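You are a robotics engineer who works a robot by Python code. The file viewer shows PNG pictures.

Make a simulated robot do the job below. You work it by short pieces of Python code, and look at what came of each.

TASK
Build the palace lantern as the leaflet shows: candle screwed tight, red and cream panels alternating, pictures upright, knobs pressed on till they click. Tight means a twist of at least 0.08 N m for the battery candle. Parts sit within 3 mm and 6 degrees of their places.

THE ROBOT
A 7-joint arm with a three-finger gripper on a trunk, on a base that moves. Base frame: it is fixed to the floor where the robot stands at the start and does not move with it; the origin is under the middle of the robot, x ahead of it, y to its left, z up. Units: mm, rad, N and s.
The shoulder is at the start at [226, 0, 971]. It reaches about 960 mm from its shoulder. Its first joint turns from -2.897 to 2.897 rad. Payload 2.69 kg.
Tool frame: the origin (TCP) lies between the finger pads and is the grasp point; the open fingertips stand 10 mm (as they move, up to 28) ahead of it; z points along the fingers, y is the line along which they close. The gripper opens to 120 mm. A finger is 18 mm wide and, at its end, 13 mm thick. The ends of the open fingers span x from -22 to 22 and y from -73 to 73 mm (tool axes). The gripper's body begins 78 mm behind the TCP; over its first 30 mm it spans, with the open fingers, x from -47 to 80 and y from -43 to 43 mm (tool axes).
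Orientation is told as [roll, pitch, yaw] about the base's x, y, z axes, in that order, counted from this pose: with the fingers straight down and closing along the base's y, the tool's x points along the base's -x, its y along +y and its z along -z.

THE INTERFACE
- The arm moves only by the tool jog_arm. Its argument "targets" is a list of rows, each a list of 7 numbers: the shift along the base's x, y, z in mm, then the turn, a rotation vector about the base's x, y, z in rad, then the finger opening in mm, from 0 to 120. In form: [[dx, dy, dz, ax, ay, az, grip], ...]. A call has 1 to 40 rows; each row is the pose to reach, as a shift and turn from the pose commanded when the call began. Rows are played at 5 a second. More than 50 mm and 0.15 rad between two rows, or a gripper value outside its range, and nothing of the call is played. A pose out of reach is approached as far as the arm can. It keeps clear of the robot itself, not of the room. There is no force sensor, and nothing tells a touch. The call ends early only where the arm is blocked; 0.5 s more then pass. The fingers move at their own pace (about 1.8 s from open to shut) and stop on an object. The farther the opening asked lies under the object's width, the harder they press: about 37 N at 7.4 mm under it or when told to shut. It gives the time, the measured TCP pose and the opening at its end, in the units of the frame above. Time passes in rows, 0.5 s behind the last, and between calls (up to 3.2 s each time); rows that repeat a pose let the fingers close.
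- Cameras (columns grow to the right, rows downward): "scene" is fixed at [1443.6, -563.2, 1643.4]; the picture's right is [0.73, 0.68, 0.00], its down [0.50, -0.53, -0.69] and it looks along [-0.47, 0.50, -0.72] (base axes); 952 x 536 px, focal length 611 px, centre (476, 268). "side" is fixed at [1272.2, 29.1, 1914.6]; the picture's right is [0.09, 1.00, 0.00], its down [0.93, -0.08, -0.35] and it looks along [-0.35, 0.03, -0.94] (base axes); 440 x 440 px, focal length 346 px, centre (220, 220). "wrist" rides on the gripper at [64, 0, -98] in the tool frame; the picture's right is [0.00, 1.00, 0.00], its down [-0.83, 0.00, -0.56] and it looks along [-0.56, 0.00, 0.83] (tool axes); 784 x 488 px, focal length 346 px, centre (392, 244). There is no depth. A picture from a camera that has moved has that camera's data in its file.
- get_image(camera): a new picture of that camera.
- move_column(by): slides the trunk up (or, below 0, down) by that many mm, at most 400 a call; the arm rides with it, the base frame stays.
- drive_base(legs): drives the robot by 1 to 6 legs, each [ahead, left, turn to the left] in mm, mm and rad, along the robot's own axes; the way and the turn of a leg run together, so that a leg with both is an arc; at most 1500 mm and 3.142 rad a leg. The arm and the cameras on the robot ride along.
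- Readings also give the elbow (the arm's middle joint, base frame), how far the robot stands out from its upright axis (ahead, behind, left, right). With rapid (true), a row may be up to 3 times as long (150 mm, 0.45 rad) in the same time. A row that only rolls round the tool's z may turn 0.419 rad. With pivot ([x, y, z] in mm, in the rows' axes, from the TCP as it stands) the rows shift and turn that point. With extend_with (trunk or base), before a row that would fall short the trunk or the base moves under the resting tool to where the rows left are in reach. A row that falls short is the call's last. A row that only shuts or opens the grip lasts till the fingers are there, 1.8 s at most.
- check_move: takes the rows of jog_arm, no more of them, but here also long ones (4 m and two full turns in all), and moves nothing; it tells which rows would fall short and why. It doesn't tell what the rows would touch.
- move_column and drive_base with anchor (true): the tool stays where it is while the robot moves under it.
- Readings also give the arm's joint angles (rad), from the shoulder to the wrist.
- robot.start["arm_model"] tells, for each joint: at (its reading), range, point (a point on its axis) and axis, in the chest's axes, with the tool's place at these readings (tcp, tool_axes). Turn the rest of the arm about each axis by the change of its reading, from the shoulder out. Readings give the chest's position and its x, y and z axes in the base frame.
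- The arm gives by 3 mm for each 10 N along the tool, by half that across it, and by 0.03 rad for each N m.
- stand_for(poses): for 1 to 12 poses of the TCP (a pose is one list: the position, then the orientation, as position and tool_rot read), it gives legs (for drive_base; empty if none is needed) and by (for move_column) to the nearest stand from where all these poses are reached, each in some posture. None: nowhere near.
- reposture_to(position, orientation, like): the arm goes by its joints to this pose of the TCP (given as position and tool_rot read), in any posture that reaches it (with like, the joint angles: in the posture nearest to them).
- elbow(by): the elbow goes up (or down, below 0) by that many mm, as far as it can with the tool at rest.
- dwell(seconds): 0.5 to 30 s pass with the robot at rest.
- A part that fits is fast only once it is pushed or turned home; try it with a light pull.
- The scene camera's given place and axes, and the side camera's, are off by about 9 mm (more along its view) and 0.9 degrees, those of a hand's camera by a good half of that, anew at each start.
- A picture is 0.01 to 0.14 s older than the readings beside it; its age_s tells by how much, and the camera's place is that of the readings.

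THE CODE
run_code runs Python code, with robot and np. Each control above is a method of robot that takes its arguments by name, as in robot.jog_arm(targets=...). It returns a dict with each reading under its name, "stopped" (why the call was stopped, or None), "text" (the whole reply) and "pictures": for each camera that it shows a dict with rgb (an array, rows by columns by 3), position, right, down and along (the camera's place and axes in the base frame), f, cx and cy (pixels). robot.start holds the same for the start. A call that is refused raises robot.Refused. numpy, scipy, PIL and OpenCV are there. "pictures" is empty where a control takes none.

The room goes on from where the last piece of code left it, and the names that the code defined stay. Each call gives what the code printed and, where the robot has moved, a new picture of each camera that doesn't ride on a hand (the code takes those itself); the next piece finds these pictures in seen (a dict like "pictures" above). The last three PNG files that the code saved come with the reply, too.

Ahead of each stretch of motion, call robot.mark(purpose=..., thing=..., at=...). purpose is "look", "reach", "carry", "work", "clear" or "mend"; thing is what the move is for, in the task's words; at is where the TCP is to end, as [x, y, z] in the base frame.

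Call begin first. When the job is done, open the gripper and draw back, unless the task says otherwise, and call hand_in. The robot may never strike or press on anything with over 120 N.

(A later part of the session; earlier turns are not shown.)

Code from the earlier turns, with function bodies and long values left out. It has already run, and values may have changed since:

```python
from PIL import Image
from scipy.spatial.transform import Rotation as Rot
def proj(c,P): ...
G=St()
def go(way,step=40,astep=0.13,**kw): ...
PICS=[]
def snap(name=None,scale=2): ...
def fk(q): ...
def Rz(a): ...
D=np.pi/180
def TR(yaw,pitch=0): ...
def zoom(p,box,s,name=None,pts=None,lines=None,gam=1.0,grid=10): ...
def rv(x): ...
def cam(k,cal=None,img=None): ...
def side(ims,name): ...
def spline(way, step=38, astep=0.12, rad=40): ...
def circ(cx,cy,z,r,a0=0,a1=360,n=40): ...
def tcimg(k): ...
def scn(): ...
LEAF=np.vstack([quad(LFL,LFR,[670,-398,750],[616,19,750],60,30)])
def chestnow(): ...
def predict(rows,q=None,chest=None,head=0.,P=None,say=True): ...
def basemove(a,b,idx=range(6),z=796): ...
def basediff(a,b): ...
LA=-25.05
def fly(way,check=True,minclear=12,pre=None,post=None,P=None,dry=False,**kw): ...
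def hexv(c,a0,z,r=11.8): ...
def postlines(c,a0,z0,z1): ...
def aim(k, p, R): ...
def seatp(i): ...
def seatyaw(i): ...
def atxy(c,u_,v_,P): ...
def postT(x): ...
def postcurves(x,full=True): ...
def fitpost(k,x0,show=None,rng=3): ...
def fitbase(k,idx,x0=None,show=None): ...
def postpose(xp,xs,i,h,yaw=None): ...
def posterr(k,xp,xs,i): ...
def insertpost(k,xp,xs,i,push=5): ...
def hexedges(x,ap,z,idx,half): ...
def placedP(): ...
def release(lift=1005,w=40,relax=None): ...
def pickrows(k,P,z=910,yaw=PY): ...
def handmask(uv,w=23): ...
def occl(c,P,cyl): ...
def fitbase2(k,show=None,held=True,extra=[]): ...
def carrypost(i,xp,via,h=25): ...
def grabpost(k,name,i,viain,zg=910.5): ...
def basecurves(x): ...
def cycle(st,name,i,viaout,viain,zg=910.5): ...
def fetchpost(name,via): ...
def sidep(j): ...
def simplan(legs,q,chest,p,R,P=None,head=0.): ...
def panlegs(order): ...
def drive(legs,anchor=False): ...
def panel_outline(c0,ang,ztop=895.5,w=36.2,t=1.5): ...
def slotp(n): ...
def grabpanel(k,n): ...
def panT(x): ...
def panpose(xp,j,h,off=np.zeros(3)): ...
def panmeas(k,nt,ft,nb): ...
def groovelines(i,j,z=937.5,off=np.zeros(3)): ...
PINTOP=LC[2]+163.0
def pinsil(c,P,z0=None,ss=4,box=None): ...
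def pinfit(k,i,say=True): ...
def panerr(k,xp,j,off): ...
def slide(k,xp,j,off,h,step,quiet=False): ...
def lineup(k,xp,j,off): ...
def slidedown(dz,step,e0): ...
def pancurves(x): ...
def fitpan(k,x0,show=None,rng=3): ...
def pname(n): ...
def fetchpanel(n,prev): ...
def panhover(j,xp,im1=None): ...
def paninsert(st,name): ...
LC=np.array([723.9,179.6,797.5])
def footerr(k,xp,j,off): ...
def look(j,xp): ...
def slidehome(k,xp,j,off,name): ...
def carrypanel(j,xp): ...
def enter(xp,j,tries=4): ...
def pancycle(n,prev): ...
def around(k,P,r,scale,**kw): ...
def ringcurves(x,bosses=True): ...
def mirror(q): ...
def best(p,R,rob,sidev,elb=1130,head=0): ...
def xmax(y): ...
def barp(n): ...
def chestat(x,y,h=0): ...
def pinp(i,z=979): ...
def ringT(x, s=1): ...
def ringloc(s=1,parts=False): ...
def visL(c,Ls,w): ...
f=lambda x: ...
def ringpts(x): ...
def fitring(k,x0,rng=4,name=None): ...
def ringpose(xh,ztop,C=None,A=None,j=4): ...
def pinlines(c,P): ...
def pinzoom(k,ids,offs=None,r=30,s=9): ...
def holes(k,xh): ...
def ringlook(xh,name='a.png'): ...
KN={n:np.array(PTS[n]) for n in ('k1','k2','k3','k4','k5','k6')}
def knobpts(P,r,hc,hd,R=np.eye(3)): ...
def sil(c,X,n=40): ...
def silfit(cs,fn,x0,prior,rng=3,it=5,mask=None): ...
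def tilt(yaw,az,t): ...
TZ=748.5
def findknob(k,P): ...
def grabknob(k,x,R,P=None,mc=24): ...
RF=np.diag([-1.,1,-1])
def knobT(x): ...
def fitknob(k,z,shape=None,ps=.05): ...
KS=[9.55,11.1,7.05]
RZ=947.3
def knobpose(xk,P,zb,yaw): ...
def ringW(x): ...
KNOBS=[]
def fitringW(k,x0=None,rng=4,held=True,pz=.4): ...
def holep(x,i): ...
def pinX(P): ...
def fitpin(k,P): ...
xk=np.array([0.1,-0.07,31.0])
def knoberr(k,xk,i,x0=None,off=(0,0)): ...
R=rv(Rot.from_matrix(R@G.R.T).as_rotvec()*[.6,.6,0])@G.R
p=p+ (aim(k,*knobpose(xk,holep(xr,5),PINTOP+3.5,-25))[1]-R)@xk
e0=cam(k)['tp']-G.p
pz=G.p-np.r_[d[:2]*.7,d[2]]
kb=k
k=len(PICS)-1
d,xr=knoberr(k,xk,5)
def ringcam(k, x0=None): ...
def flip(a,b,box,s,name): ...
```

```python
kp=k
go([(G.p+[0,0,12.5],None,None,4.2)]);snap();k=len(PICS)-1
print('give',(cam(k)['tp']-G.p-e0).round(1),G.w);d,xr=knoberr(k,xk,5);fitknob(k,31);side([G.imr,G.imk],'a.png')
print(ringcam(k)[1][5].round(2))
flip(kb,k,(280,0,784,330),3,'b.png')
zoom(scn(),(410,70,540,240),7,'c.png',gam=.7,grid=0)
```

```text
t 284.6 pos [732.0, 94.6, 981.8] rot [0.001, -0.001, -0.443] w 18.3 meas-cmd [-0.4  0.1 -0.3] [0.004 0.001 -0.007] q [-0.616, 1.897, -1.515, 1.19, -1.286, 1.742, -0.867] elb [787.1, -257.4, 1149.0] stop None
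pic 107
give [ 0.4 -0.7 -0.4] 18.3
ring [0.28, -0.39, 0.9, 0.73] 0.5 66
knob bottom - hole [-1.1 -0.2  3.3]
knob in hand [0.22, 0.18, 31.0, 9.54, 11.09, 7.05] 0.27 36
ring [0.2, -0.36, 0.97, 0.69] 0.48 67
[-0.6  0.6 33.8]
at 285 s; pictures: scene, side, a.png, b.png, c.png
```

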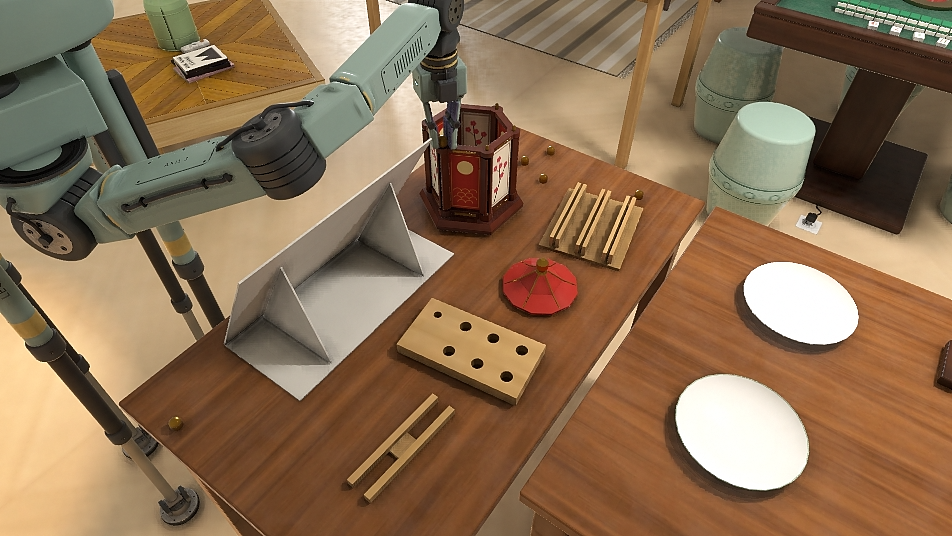

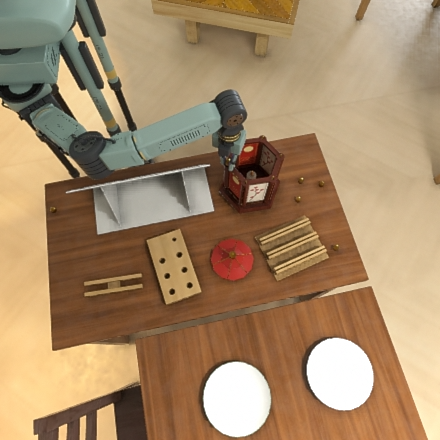

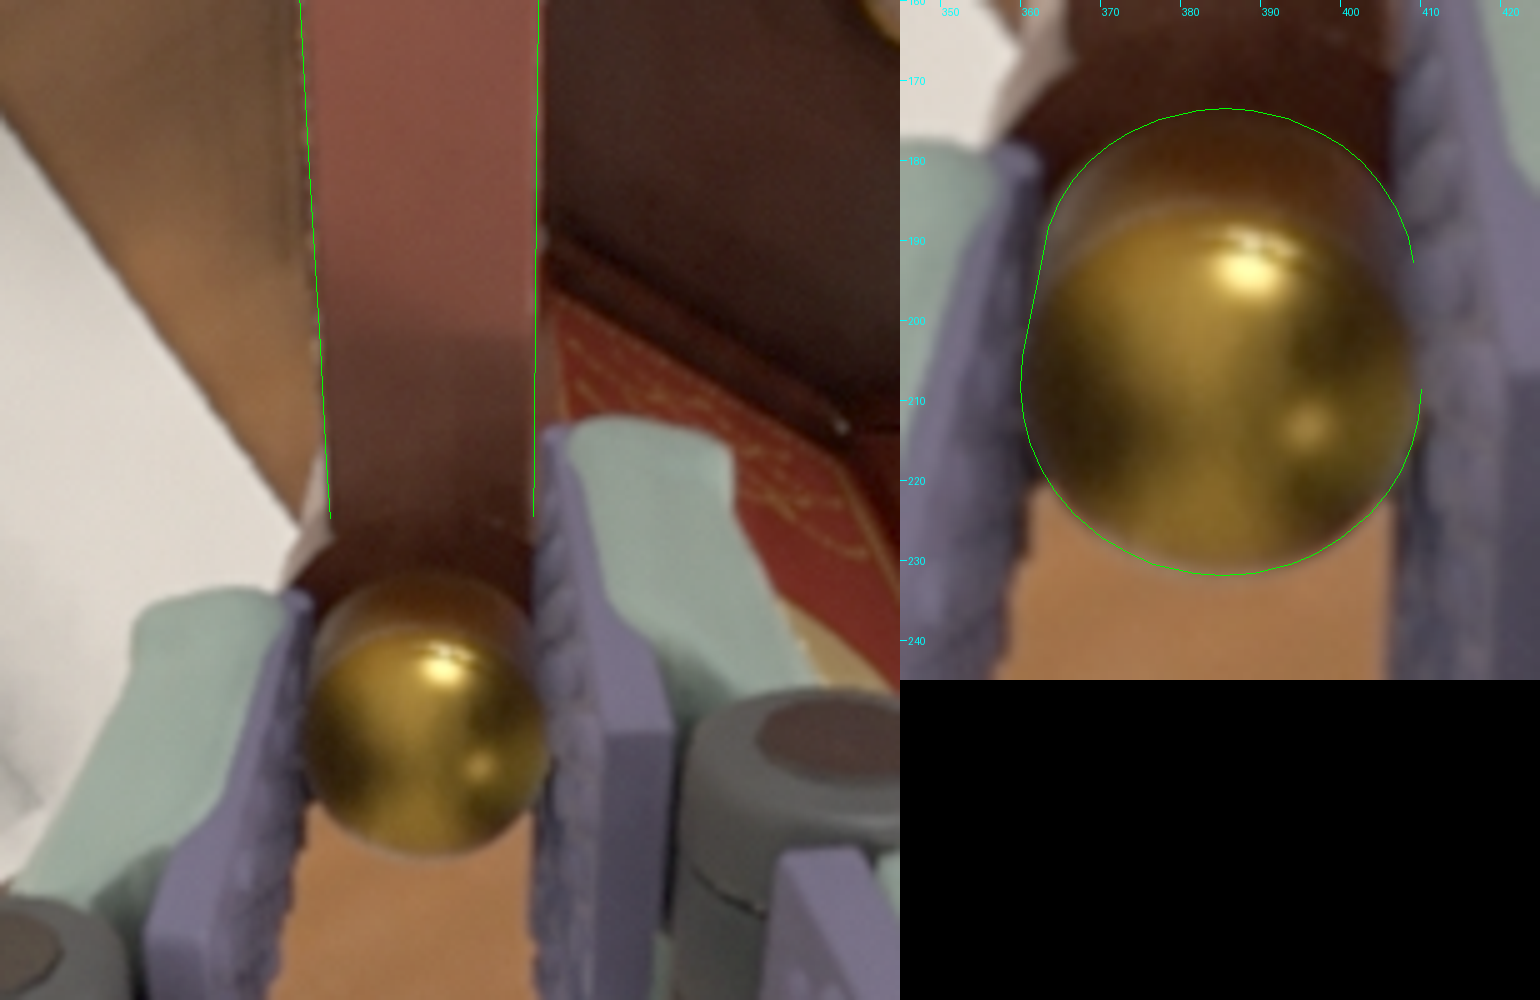

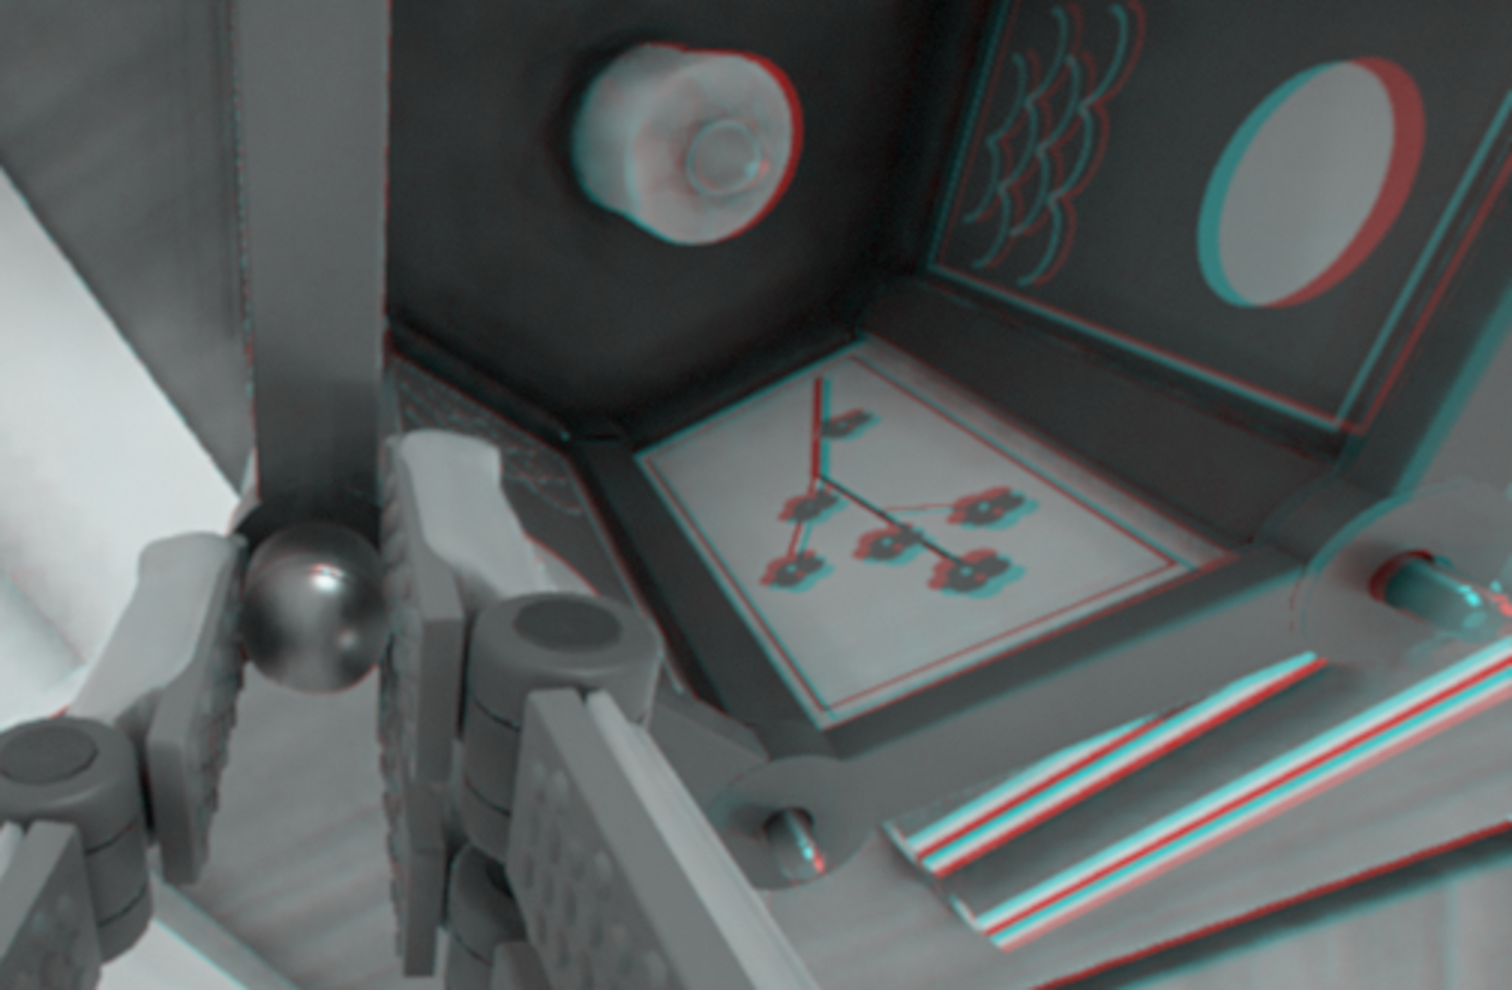

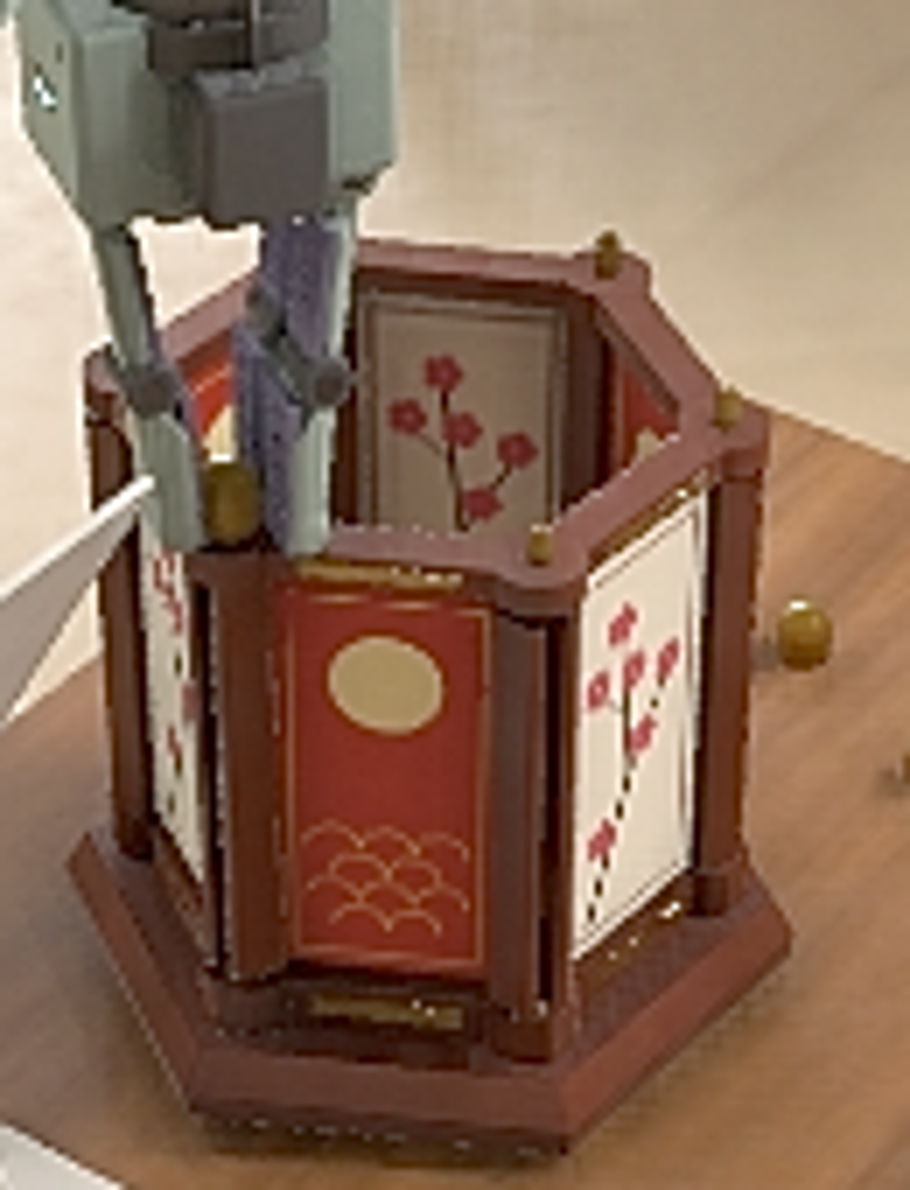

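```python
go([(G.p-[0.3,-0.2,6.5],None,None,3.3)]);print('give',(G.mp-G.p-e0).round(1))
KNOBS.append(5)
pre,p1=release(w=32)
robot.mark(purpose='clear',thing='knob',at=[float(p1[0]),float(p1[1]),1075])
r=fly([(p1+[0,0,30],None,None,15),(p1+[25,15,92],TR(-40),None)],pre=pre,step=32,P=LEAF,minclear=8)
snap('a.png');k=len(PICS)-1;fitringW(k,held=False,pz=3)
zoom(scn(),(410,70,540,240),7,'c.png',gam=.7,grid=0)
```

```text
t 285.3 pos [732.2, 96.6, 977.5] rot [0.001, -0.003, -0.443] w 18.3 meas-cmd [0.1 1.9 1.9] [0.003 -0.001 -0.007] q [-0.614, 1.892, -1.518, 1.197, -1.29, 1.735, -0.866] elb [790.3, -255.7, 1146.3] stop None
give [1.3 1.3 1.6]
clear {'upper': 77, 'elbow': 61, 'fore': 84, 'wrist': 59, 'hand': 10} limit margins [2.11, 0.16, 1.02, 0.8, 1.57, 0.13, 2.12] end q [-0.76, 2.01, -1.55, 0.83, -1.25, 1.88, -0.81] elbow [ 746. -232. 1185.]
t 287.6 pos [757.6, 108.6, 1070.3] rot [0.003, 0.005, -0.699] w 32.5 meas-cmd [ 0.5 -1.1  1.8] [0.006 0.002 -0.001] q [-0.75, 2.004, -1.524, 0.836, -1.265, 1.883, -0.801] elb [750.1, -234.2, 1182.9] stop None
pic 108
ring [0.61, -0.26, -1.86, 0.16] 0.25 93
at 288 s; pictures: scene, side, a.png, c.png
```

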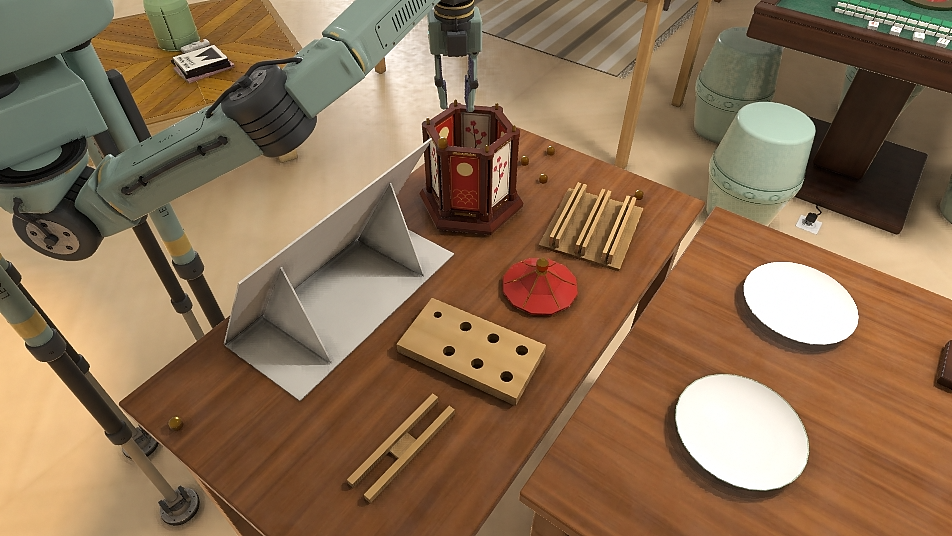

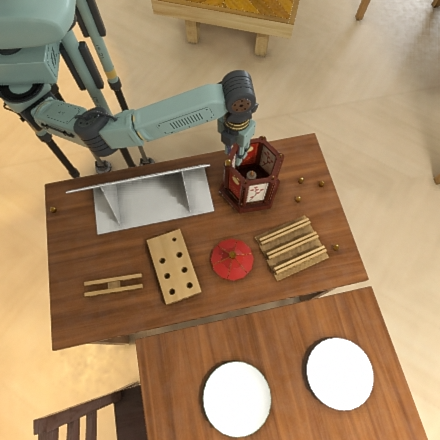

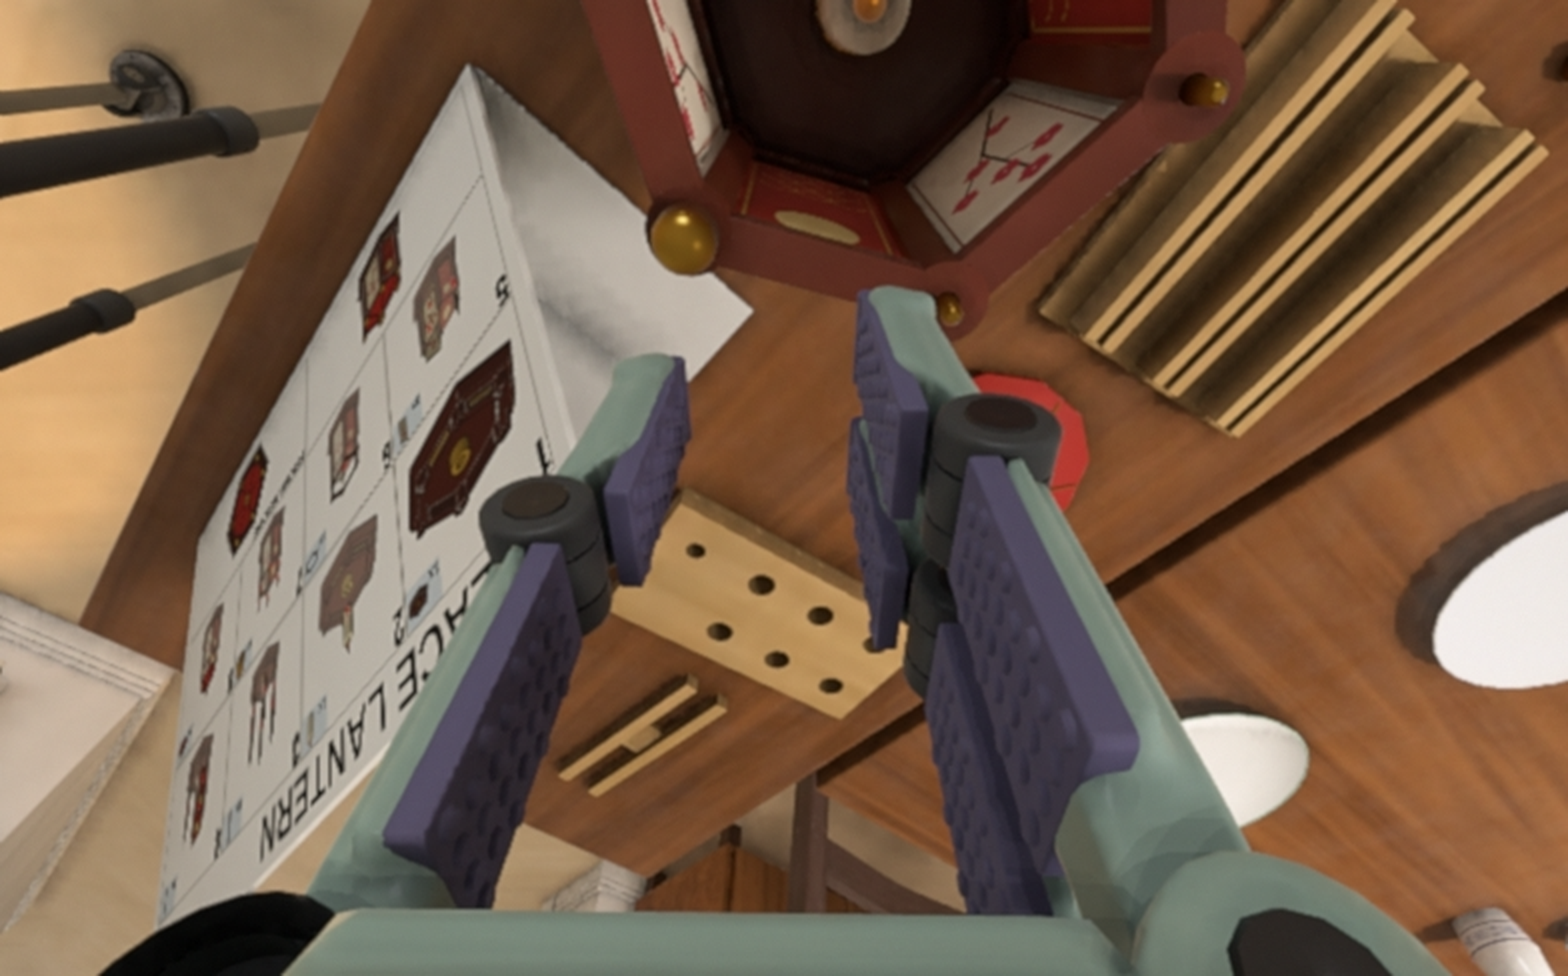

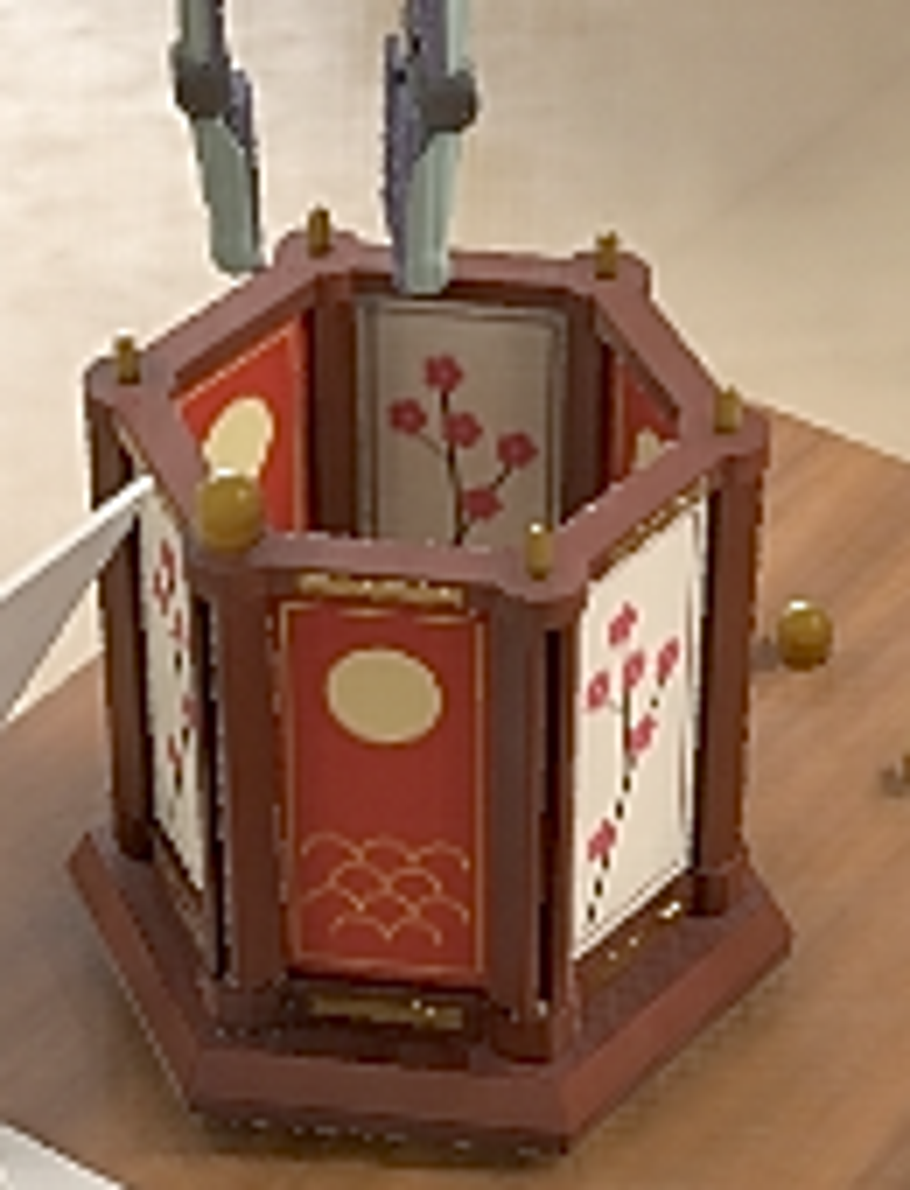

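```python
PL=np.vstack([LEAF]+[knobpts(np.r_[seatp(i)[:2],RZ],*KS)[::23] for i in range(6)]+[np.vstack(ringW([LC[0],LC[1],RZ,LA]))[::2]])
PLarm=PL
def simlegs(legs,q,ch,p,R,head=0.,P=None):
    sv=(G.p,G.R,G.grip);G.p,G.R=np.array(p,float),R;res=[]
    try:
        for nm,way in legs:
            rows=spline(way);Q,m,mg=predict(rows,q,ch,head,PL if P is None else P,say=False);q=Q[-1];G.p,G.R=rows[-1][0],rows[-1][1]
            m.pop('hand');kk=min(m,key=m.get);res.append('%s:%s%d/%.2f(j%d)e%d'%(nm,kk[0],m[kk],mg.min(),mg.argmin()+1,fk(q)[2][3][2]+ch[2]))
        return res,q,G.p,G.R
    finally: G.p,G.R,G.grip=sv
ch,hd=chestnow();q0=np.array(G.last['joint angles'])
k6=np.array([759.3,-535.6,779.5])
for S2 in [(270,-230),(262,-160)]:
    c2=chestat(*S2)
    r,q,p,R=simlegs([('anchor',[(G.p-(c2-ch)*[1,1,0],None,None)])],q0,ch,G.p,G.R,hd,P=LEAF-(c2-ch)*[1,1,0]*.5)
    r2,q2,p2,R2=simlegs([('to6',[([830,-150,1072],TR(-85),None),([790,-500,1050],TR(-140),None,70),(k6+[0,0,62],TR(-150),None)]),('k6',[(k6,None,None)]),('up',[(k6+[0,0,150],None,None),(k6+[30,30,295],TR(-140),None)])],q,c2,G.p,G.R)
    print(S2,r,r2,q2.round(2))
    if S2[1]==-230: keep=(q2,p2-c2,R2)
roofp=np.array([993,92,835.])
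def kp(n): return np.r_[KN[n][:2],779.5]
def kleg(n,i0,y,i1,y1):
    a,b=pinp(i0),pinp(i1);P=kp(n);out=P[:2]+(P[:2]-LC[:2])/np.linalg.norm(P[:2]-LC[:2])*10
    return [(n,[(a+[0,0,45],None,None),(np.r_[out,1010],TR(y),None),(P,None,None)]),('p%d'%i1,[(np.r_[out,1020],None,None),(b+[0,0,45],TR(y1),None),(b,None,None)])]
for S3 in [(170,390),(190,420),(150,450),(195,480),(200,550)]:
    c3=chestat(*S3);q,pr,R=keep
    legs=[('p4',[(pinp(4,1065),TR(-115),None),(pinp(4),None,None)])]+kleg('k3',4,-115,3,-115)+kleg('k1',3,-115,2,-85)+kleg('k2',2,-85,1,-85)+kleg('k4',1,-85,0,-85)
    legs+=[('roof',[(pinp(0,1030),None,None),(roofp+[-30,10,130],TR(-110),None),(roofp,None,None)]),('top',[(roofp+[-10,5,100],None,None),([880,135,1080],None,None),(np.r_[LC[:2],1080],None,None),(np.r_[LC[:2],1030],None,None)])]
    r,q,p,R=simlegs(legs,q,c3,pr+c3,R);print(S3,(pr+c3).round(),r)
```

```text
(270, -230) ['anchor:e92/0.13(j6)e1187'] ['to6:e92/0.15(j6)e1083', 'k6:w97/0.41(j4)e1053', 'up:w98/0.16(j6)e1193'] [ 1.8  2.  -1.1  1.9 -1.   1.9 -0.5]
(262, -160) ['anchor:e88/0.13(j6)e1185'] ['to6:e90/0.15(j6)e1083', 'k6:w101/0.46(j2)e1053', 'up:w101/0.15(j6)e1193'] [ 1.8  2.  -1.2  1.7 -1.1  1.9 -0.7]
(170, 390) [ 689.  114. 1074.] ['p4:w86/0.15(j6)e1149', 'k3:f19/0.21(j2)e1060', 'p3:f26/0.21(j6)e1144', 'k1:f30/0.14(j4)e1071', 'p2:f38/0.14(j4)e1143', 'k2:f32/0.21(j2)e1065', 'p1:f39/0.21(j6)e1147', 'k4:e19/0.22(j2)e1052', 'p0:e24/0.21(j6)e1146', 'roof:f31/0.23(j2)e1069', 'top:f36/0.13(j2)e1172']
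(190, 420) [ 709.  144. 1074.] ['p4:w86/0.15(j6)e1148', 'k3:f18/0.21(j2)e1061', 'p3:f26/0.20(j6)e1144', 'k1:f32/0.09(j4)e1076', 'p2:f40/0.09(j4)e1143', 'k2:f36/0.15(j4)e1070', 'p1:f43/0.15(j4)e1147', 'k4:e21/0.22(j2)e1053', 'p0:e25/0.21(j6)e1146', 'roof:f37/0.23(j2)e1070', 'top:f42/0.14(j2)e1172']
(150, 450) [ 669.  174. 1074.] ['p4:w86/0.15(j6)e1148', 'k3:f17/0.21(j2)e1058', 'p3:f25/0.21(j6)e1147', 'k1:f34/0.21(j2)e1065', 'p2:f41/0.20(j6)e1146', 'k2:f36/0.22(j2)e1063', 'p1:f43/0.21(j6)e1146', 'k4:e23/0.22(j2)e1052', 'p0:e29/0.21(j6)e1146', 'roof:e34/0.22(j6)e1059', 'top:e38/0.11(j2)e1172']
(195, 480) [ 714.  204. 1074.] ['p4:w86/0.14(j6)e1148', 'k3:f18/0.22(j2)e1060', 'p3:f26/0.21(j6)e1146', 'k1:f41/0.12(j4)e1072', 'p2:w47/0.12(j4)e1145', 'k2:f42/0.13(j4)e1070', 'p1:f49/0.13(j4)e1147', 'k4:e23/0.22(j2)e1053', 'p0:e28/0.21(j6)e1146', 'roof:e37/0.22(j2)e1066', 'top:e41/0.13(j2)e1172']
(200, 550) [ 719.  274. 1074.] ['p4:w86/0.13(j6)e1147', 'k3:f24/0.22(j2)e1059', 'p3:f31/0.21(j6)e1147', 'k1:w41/0.20(j4)e1066', 'p2:w46/0.20(j4)e1146', 'k2:f65/0.16(j4)e1067', 'p1:f71/0.16(j4)e1147', 'k4:e26/0.22(j2)e1053', 'p0:e32/0.20(j6)e1145', 'roof:e32/0.16(j4)e1050', 'top:e38/-1.34(j4)e1175']
at 288 s; pictures: none, as the robot has not moved
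```

```python
robot.mark(purpose='reach',thing='knob',at=list(map(float,k6)))
x,y,h=G.last['robot x, y, heading'];d=Rz(-h)@[270-x,-230-y,0]
r=drive([[float(d[0]),float(d[1]),0]],anchor=True)
if not r['stopped']:
    way=[([830,-150,1074],TR(-85),None,80),([795,-500,1062],TR(-140),None,70),(k6+[0,0,130],TR(-150),None),(k6+[0,0,62],TR(-150),32)]
    fly(way,P=LEAF,dry=True);print(G.p,G.mp)
```

```text
clock: 293.4
position: [757.5, 108.8, 1069.8]
tool_rot: [0.003, 0.005, -0.699]
width: 32.5
joint angles: [0.089, 1.993, -1.162, 1.777, -1.054, 1.84, -0.6]
elbow: [819.5, -227.7, 1192.5]
trunk travel left (down, up): [-607.0, 6.0]
robot x, y, heading: [267.9, -225.6, -0.005]
stands out: [622.0, 306.0, 406.0, 306.0]
chest position: [395.1, -228.8, 1030.3]
chest axes: [[1.0, -0.0081, 0.0], [0.0081, 1.0, -0.0002], [0.0, 0.0002, 1.0]]
clear {'upper': 100, 'elbow': 92, 'fore': 126, 'wrist': 107, 'hand': 24} limit margins [0.93, 0.17, 1.05, 0.42, 1.44, 0.14, 2.42] end q [1.93, 1.71, -1.52, 2.14, -1.42, 1.54, -0.32] elbow [ 400. -574. 1083.]
[ 757.2  109.6 1068.5] [ 757.5  108.8 1069.8]
at 293 s; pictures: scene, side
```

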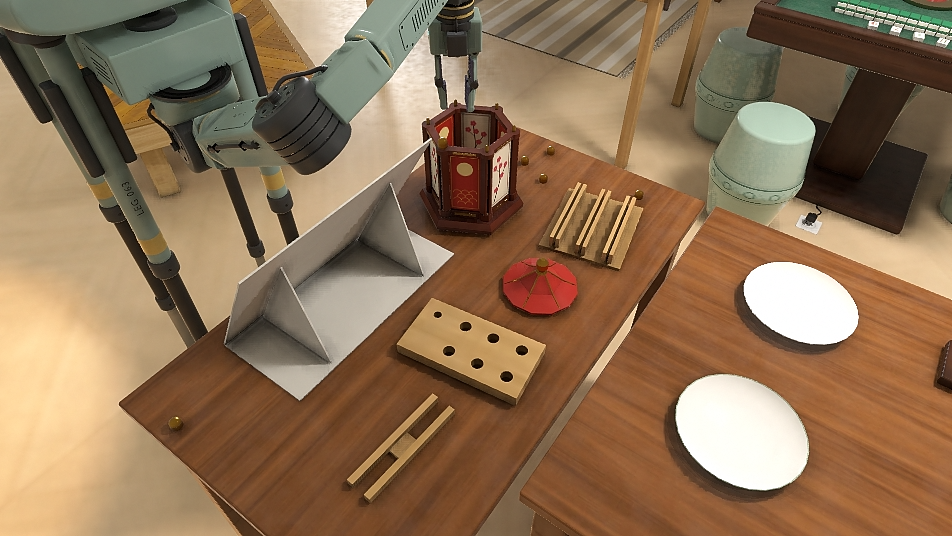

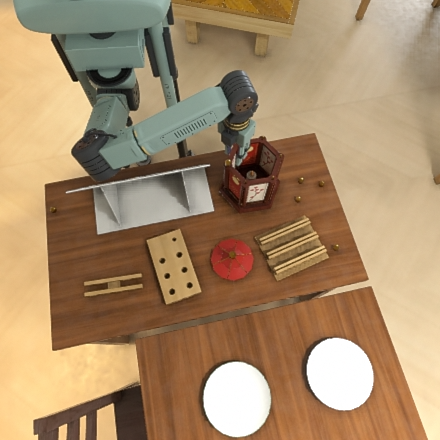

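```python
way=[([825,-60,1080],TR(-70),None,80),([800,-490,1070],TR(-138),None,70),(k6+[0,0,135],TR(-150),None),(k6+[0,0,62],TR(-150),32)]
r=fly(way,P=LEAF,minclear=24)
if r:
    snap('b.png');k=len(PICS)-1;x=findknob(k,k6);G.imk.save('a.png')
```

```text
clear {'upper': 100, 'elbow': 93, 'fore': 127, 'wrist': 107, 'hand': 30} limit margins [0.93, 0.17, 1.05, 0.42, 1.44, 0.14, 2.42] end q [1.93, 1.71, -1.52, 2.14, -1.42, 1.54, -0.32] elbow [ 400. -574. 1083.]
t 298.5 pos [758.9, -536.0, 842.3] rot [0.001, 0.003, -2.616] w 32.5 meas-cmd [-0.4 -0.4  0.8] [0.001 -0.003 0.002] q [1.927, 1.653, -1.482, 2.142, -1.452, 1.599, -0.314] elb [400.8, -578.2, 1063.1] stop None
pic 109
knob [ 757.3 -535.7    9.6   11.1    7. ] 0.06 38
at 298 s; pictures: scene, side, b.png, a.png
```

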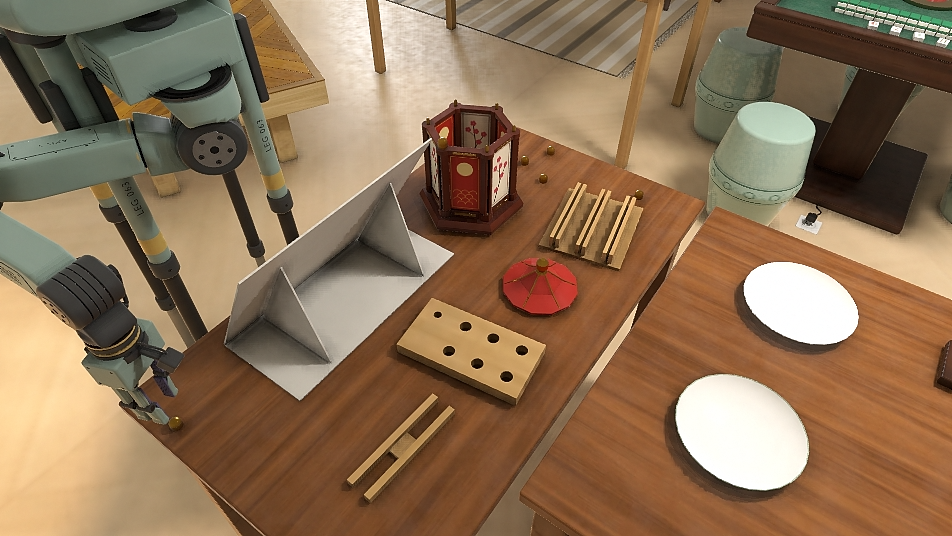

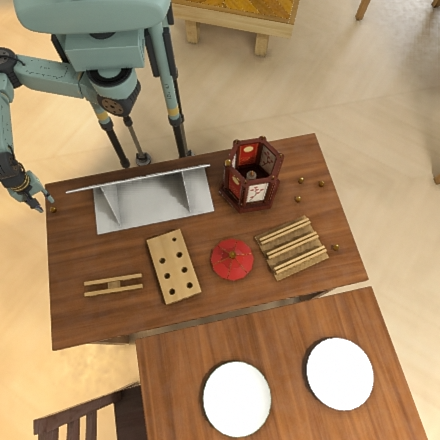

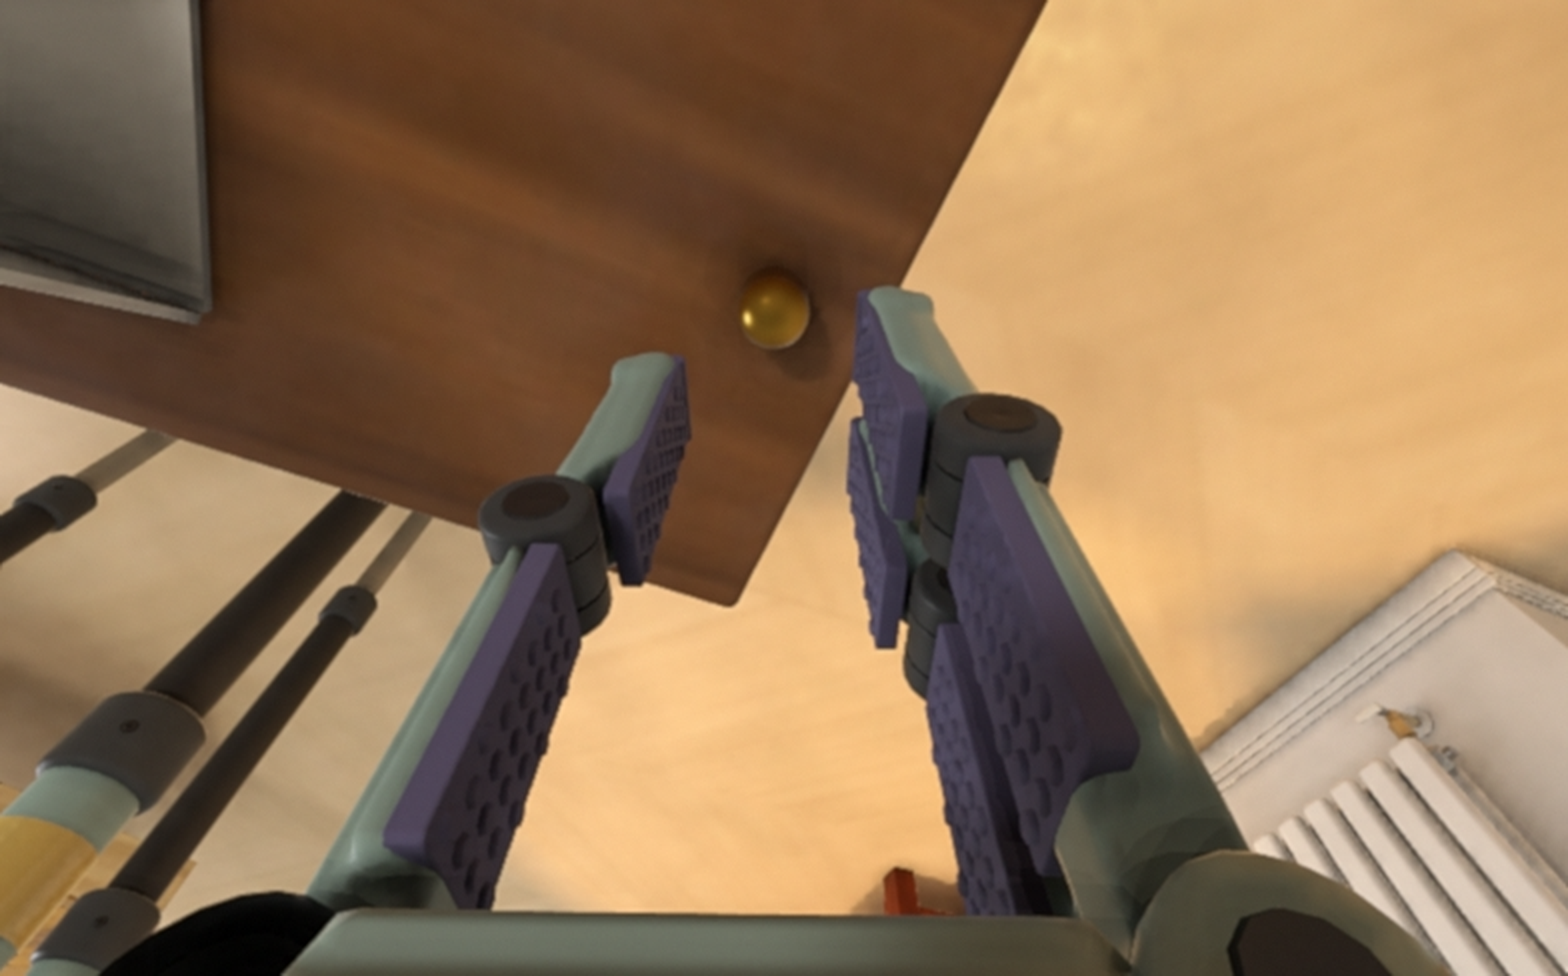

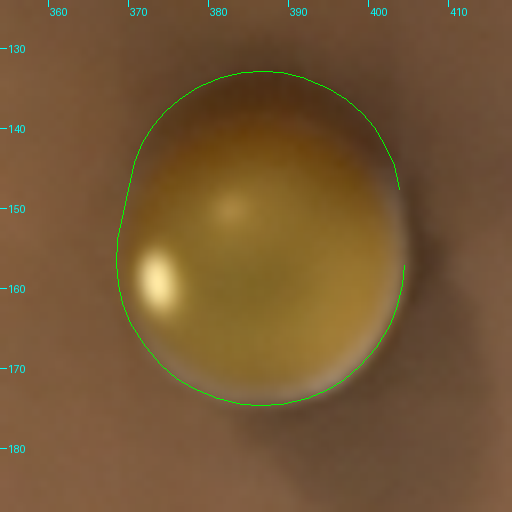

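```python
kg=grabknob(k,x,TR(-150))
zk=TZ-cam(kg)['tp'][2];zk=-zk;xk=fitknob(kg,(zk+31.1)/2);print(zk,G.w)
S3=np.array([170,430.])
if 17.5<G.w<20.5 and abs(xk[0])<2:
    robot.mark(purpose='carry',thing='knob',at=[*map(float,seatp(4)[:2]),979])
    X,Y,h=G.last['robot x, y, heading']
    top=np.r_[seatp(4)[:2]-S3+[X,Y],1042]
    r=fly([(G.p+[0,0,80],None,None),(top,TR(-145),None)],P=LEAF,minclear=25)
    if r:
        d=Rz(-h)@[S3[0]-X,S3[1]-Y,0];r=drive([[float(d[0]),float(d[1]),0]])
        snap();k=len(PICS)-1;xr=fitringW(k);xk2=fitknob(k,xk[2])
        zoom(cam(k),(0,0,784,488),2,'a.png',lines=G.rl,gam=.7,grid=0);G.imk.save('b.png')
```

```text
clear {'upper': 221, 'elbow': 341, 'fore': 119, 'wrist': 97, 'hand': 88} limit margins [0.93, 0.52, 0.94, 0.41, 1.27, 0.42, 2.69] end q [1.93, 1.58, -1.62, 2.15, -1.59, 1.52, -0.3] elbow [ 399. -578. 1033.]
t 300.5 pos [757.5, -535.5, 780.9] rot [-0.002, 0.001, -2.626] w 18.2 meas-cmd [0.3 0.4 2.2] [0.002 -0.002 -0.003] q [1.93, 1.587, -1.62, 2.155, -1.583, 1.522, -0.302] elb [397.7, -577.9, 1035.0] stop None
pic 110
knob in hand [-0.06, 0.04, 31.76, 9.58, 11.1, 7.05] 0.25 31
32.43263641382612 18.2
clear {'upper': 221, 'elbow': 344, 'fore': 120, 'wrist': 98, 'hand': 85} limit margins [0.93, 0.22, 0.96, 0.41, 1.3, 0.2, 2.55] end q [1.94, 1.95, -1.13, 1.95, -1.05, 1.81, -0.46] elbow [ 405. -548. 1176.]
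t 302.6 pos [751.3, -523.4, 1045.3] rot [0.002, 0.005, -2.533] w 17.8 meas-cmd [-0.7  1.2  3.3] [0.001 -0.005 -0.002] q [1.911, 1.897, -1.094, 1.951, -1.072, 1.854, -0.422] elb [409.2, -557.4, 1160.7] stop None
clock: 308.3
position: [656.0, 132.2, 1043.6]
tool_rot: [0.001, 0.005, -2.542]
width: 17.8
joint angles: [1.911, 1.897, -1.094, 1.951, -1.072, 1.854, -0.422]
elbow: [312.7, 103.7, 1157.9]
trunk travel left (down, up): [-607.0, 6.0]
robot x, y, heading: [169.9, 430.7, -0.017]
stands out: [561.0, 306.0, 306.0, 396.0]
chest position: [302.2, 429.3, 1030.1]
chest axes: [[0.9999, -0.0171, 0.0001], [0.0171, 0.9999, -0.0002], [-0.0001, 0.0002, 1.0]]
pic 111
ring [0.67, 0.92, -1.14, 0.41] 0.29 79
knob in hand [-1.4, 0.28, 31.77, 9.53, 11.1, 7.05] 0.24 35
at 308 s; pictures: scene, side, a.png, b.png
```

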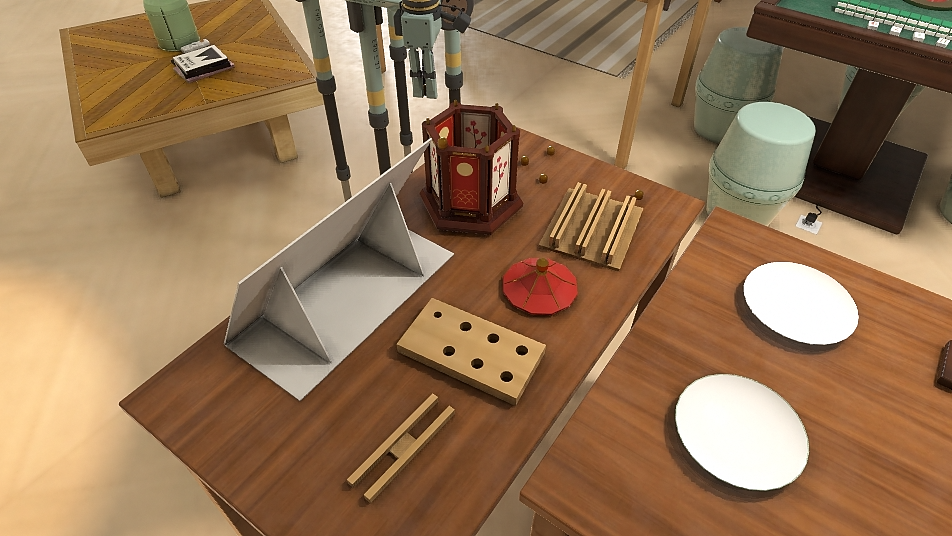

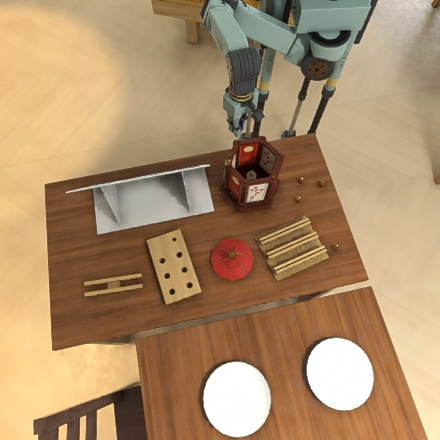

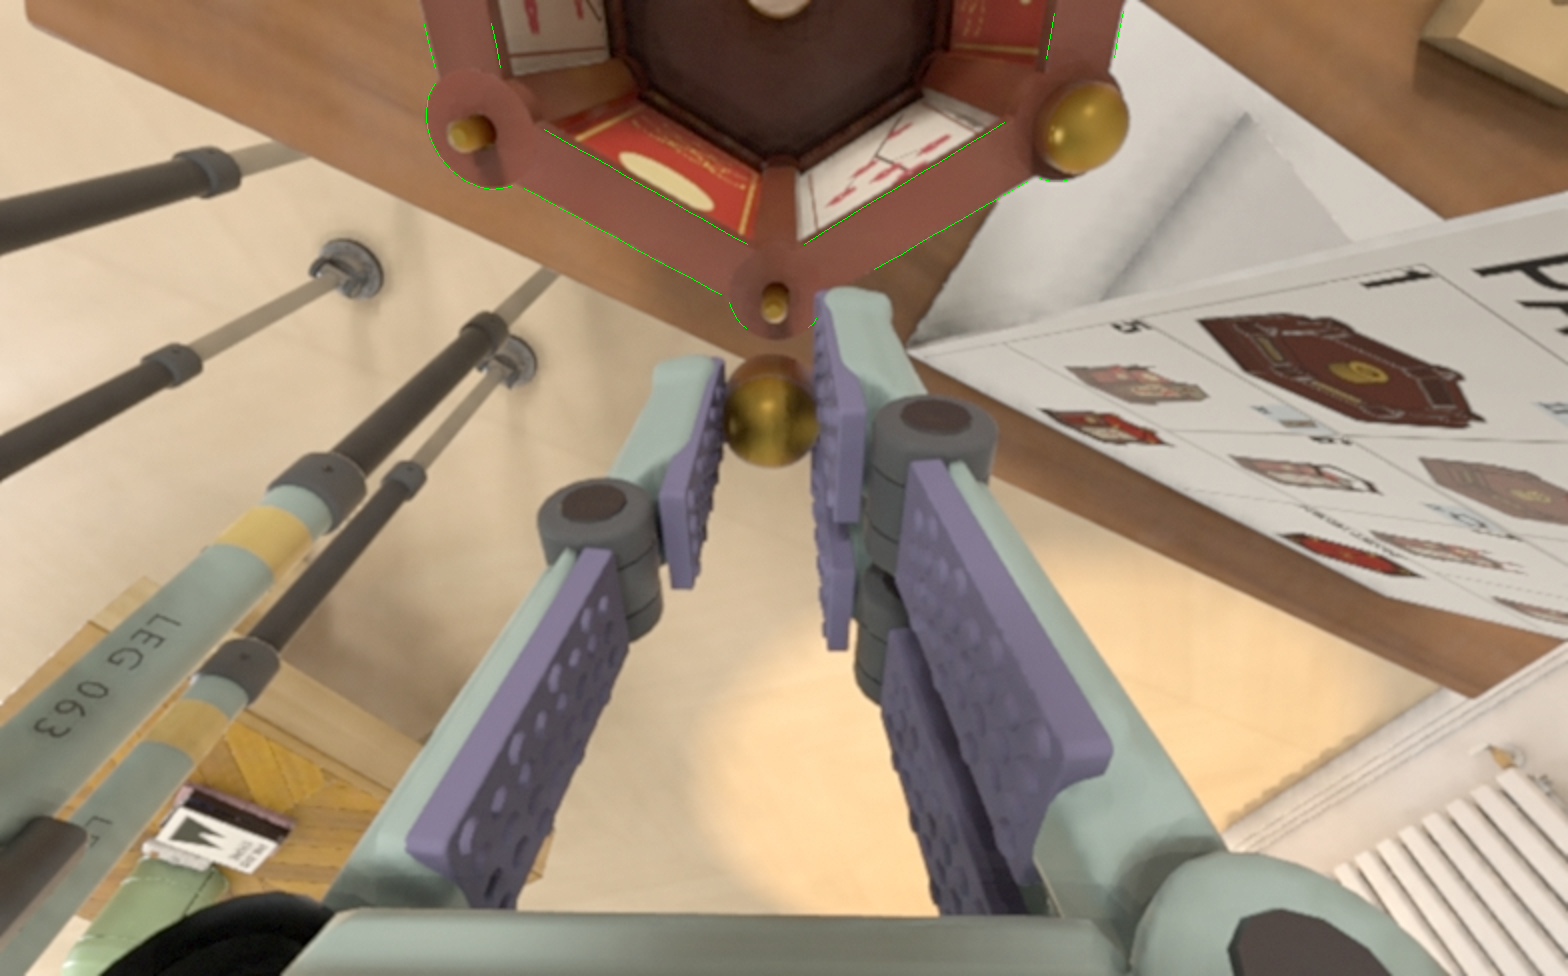

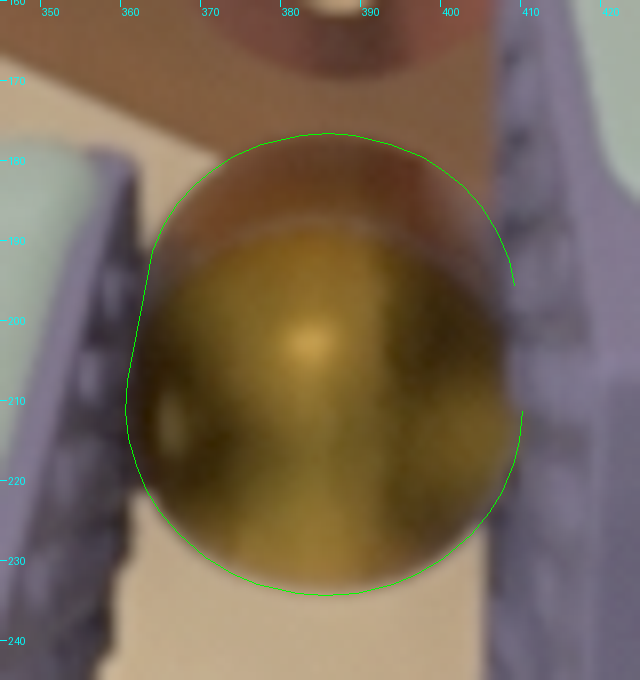

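```python
def knobcurves(x):
    R=rv(np.array([0,x[3]*D,0]))@RF;o=np.array(x[:3])
    return [circ(0,0,0,KS[0],125,235,16)@R.T+o,circ(0,0,KS[1],KS[0],135,225,16)@R.T+o]
ims=[]
for j,z in ((102,31),(110,31.7),(111,31.7)):
    xx=fitknob(j,z);tc=tcimg(j)
    ims.append(zoom(tc,(345,160,425,245),8,gam=.6,lines=[proj(tc,L) for L in knobcurves(np.r_[xx[:3],0])]))
side(ims,'a.png')
```

```text
knob in hand [0.09, -0.06, 31.0, 9.55, 11.1, 7.05] 0.24 33
knob in hand [-0.02, 0.05, 31.7, 9.58, 11.1, 7.05] 0.23 31
knob in hand [-1.37, 0.3, 31.7, 9.53, 11.1, 7.05] 0.24 36
at 308 s; pictures: a.png
```

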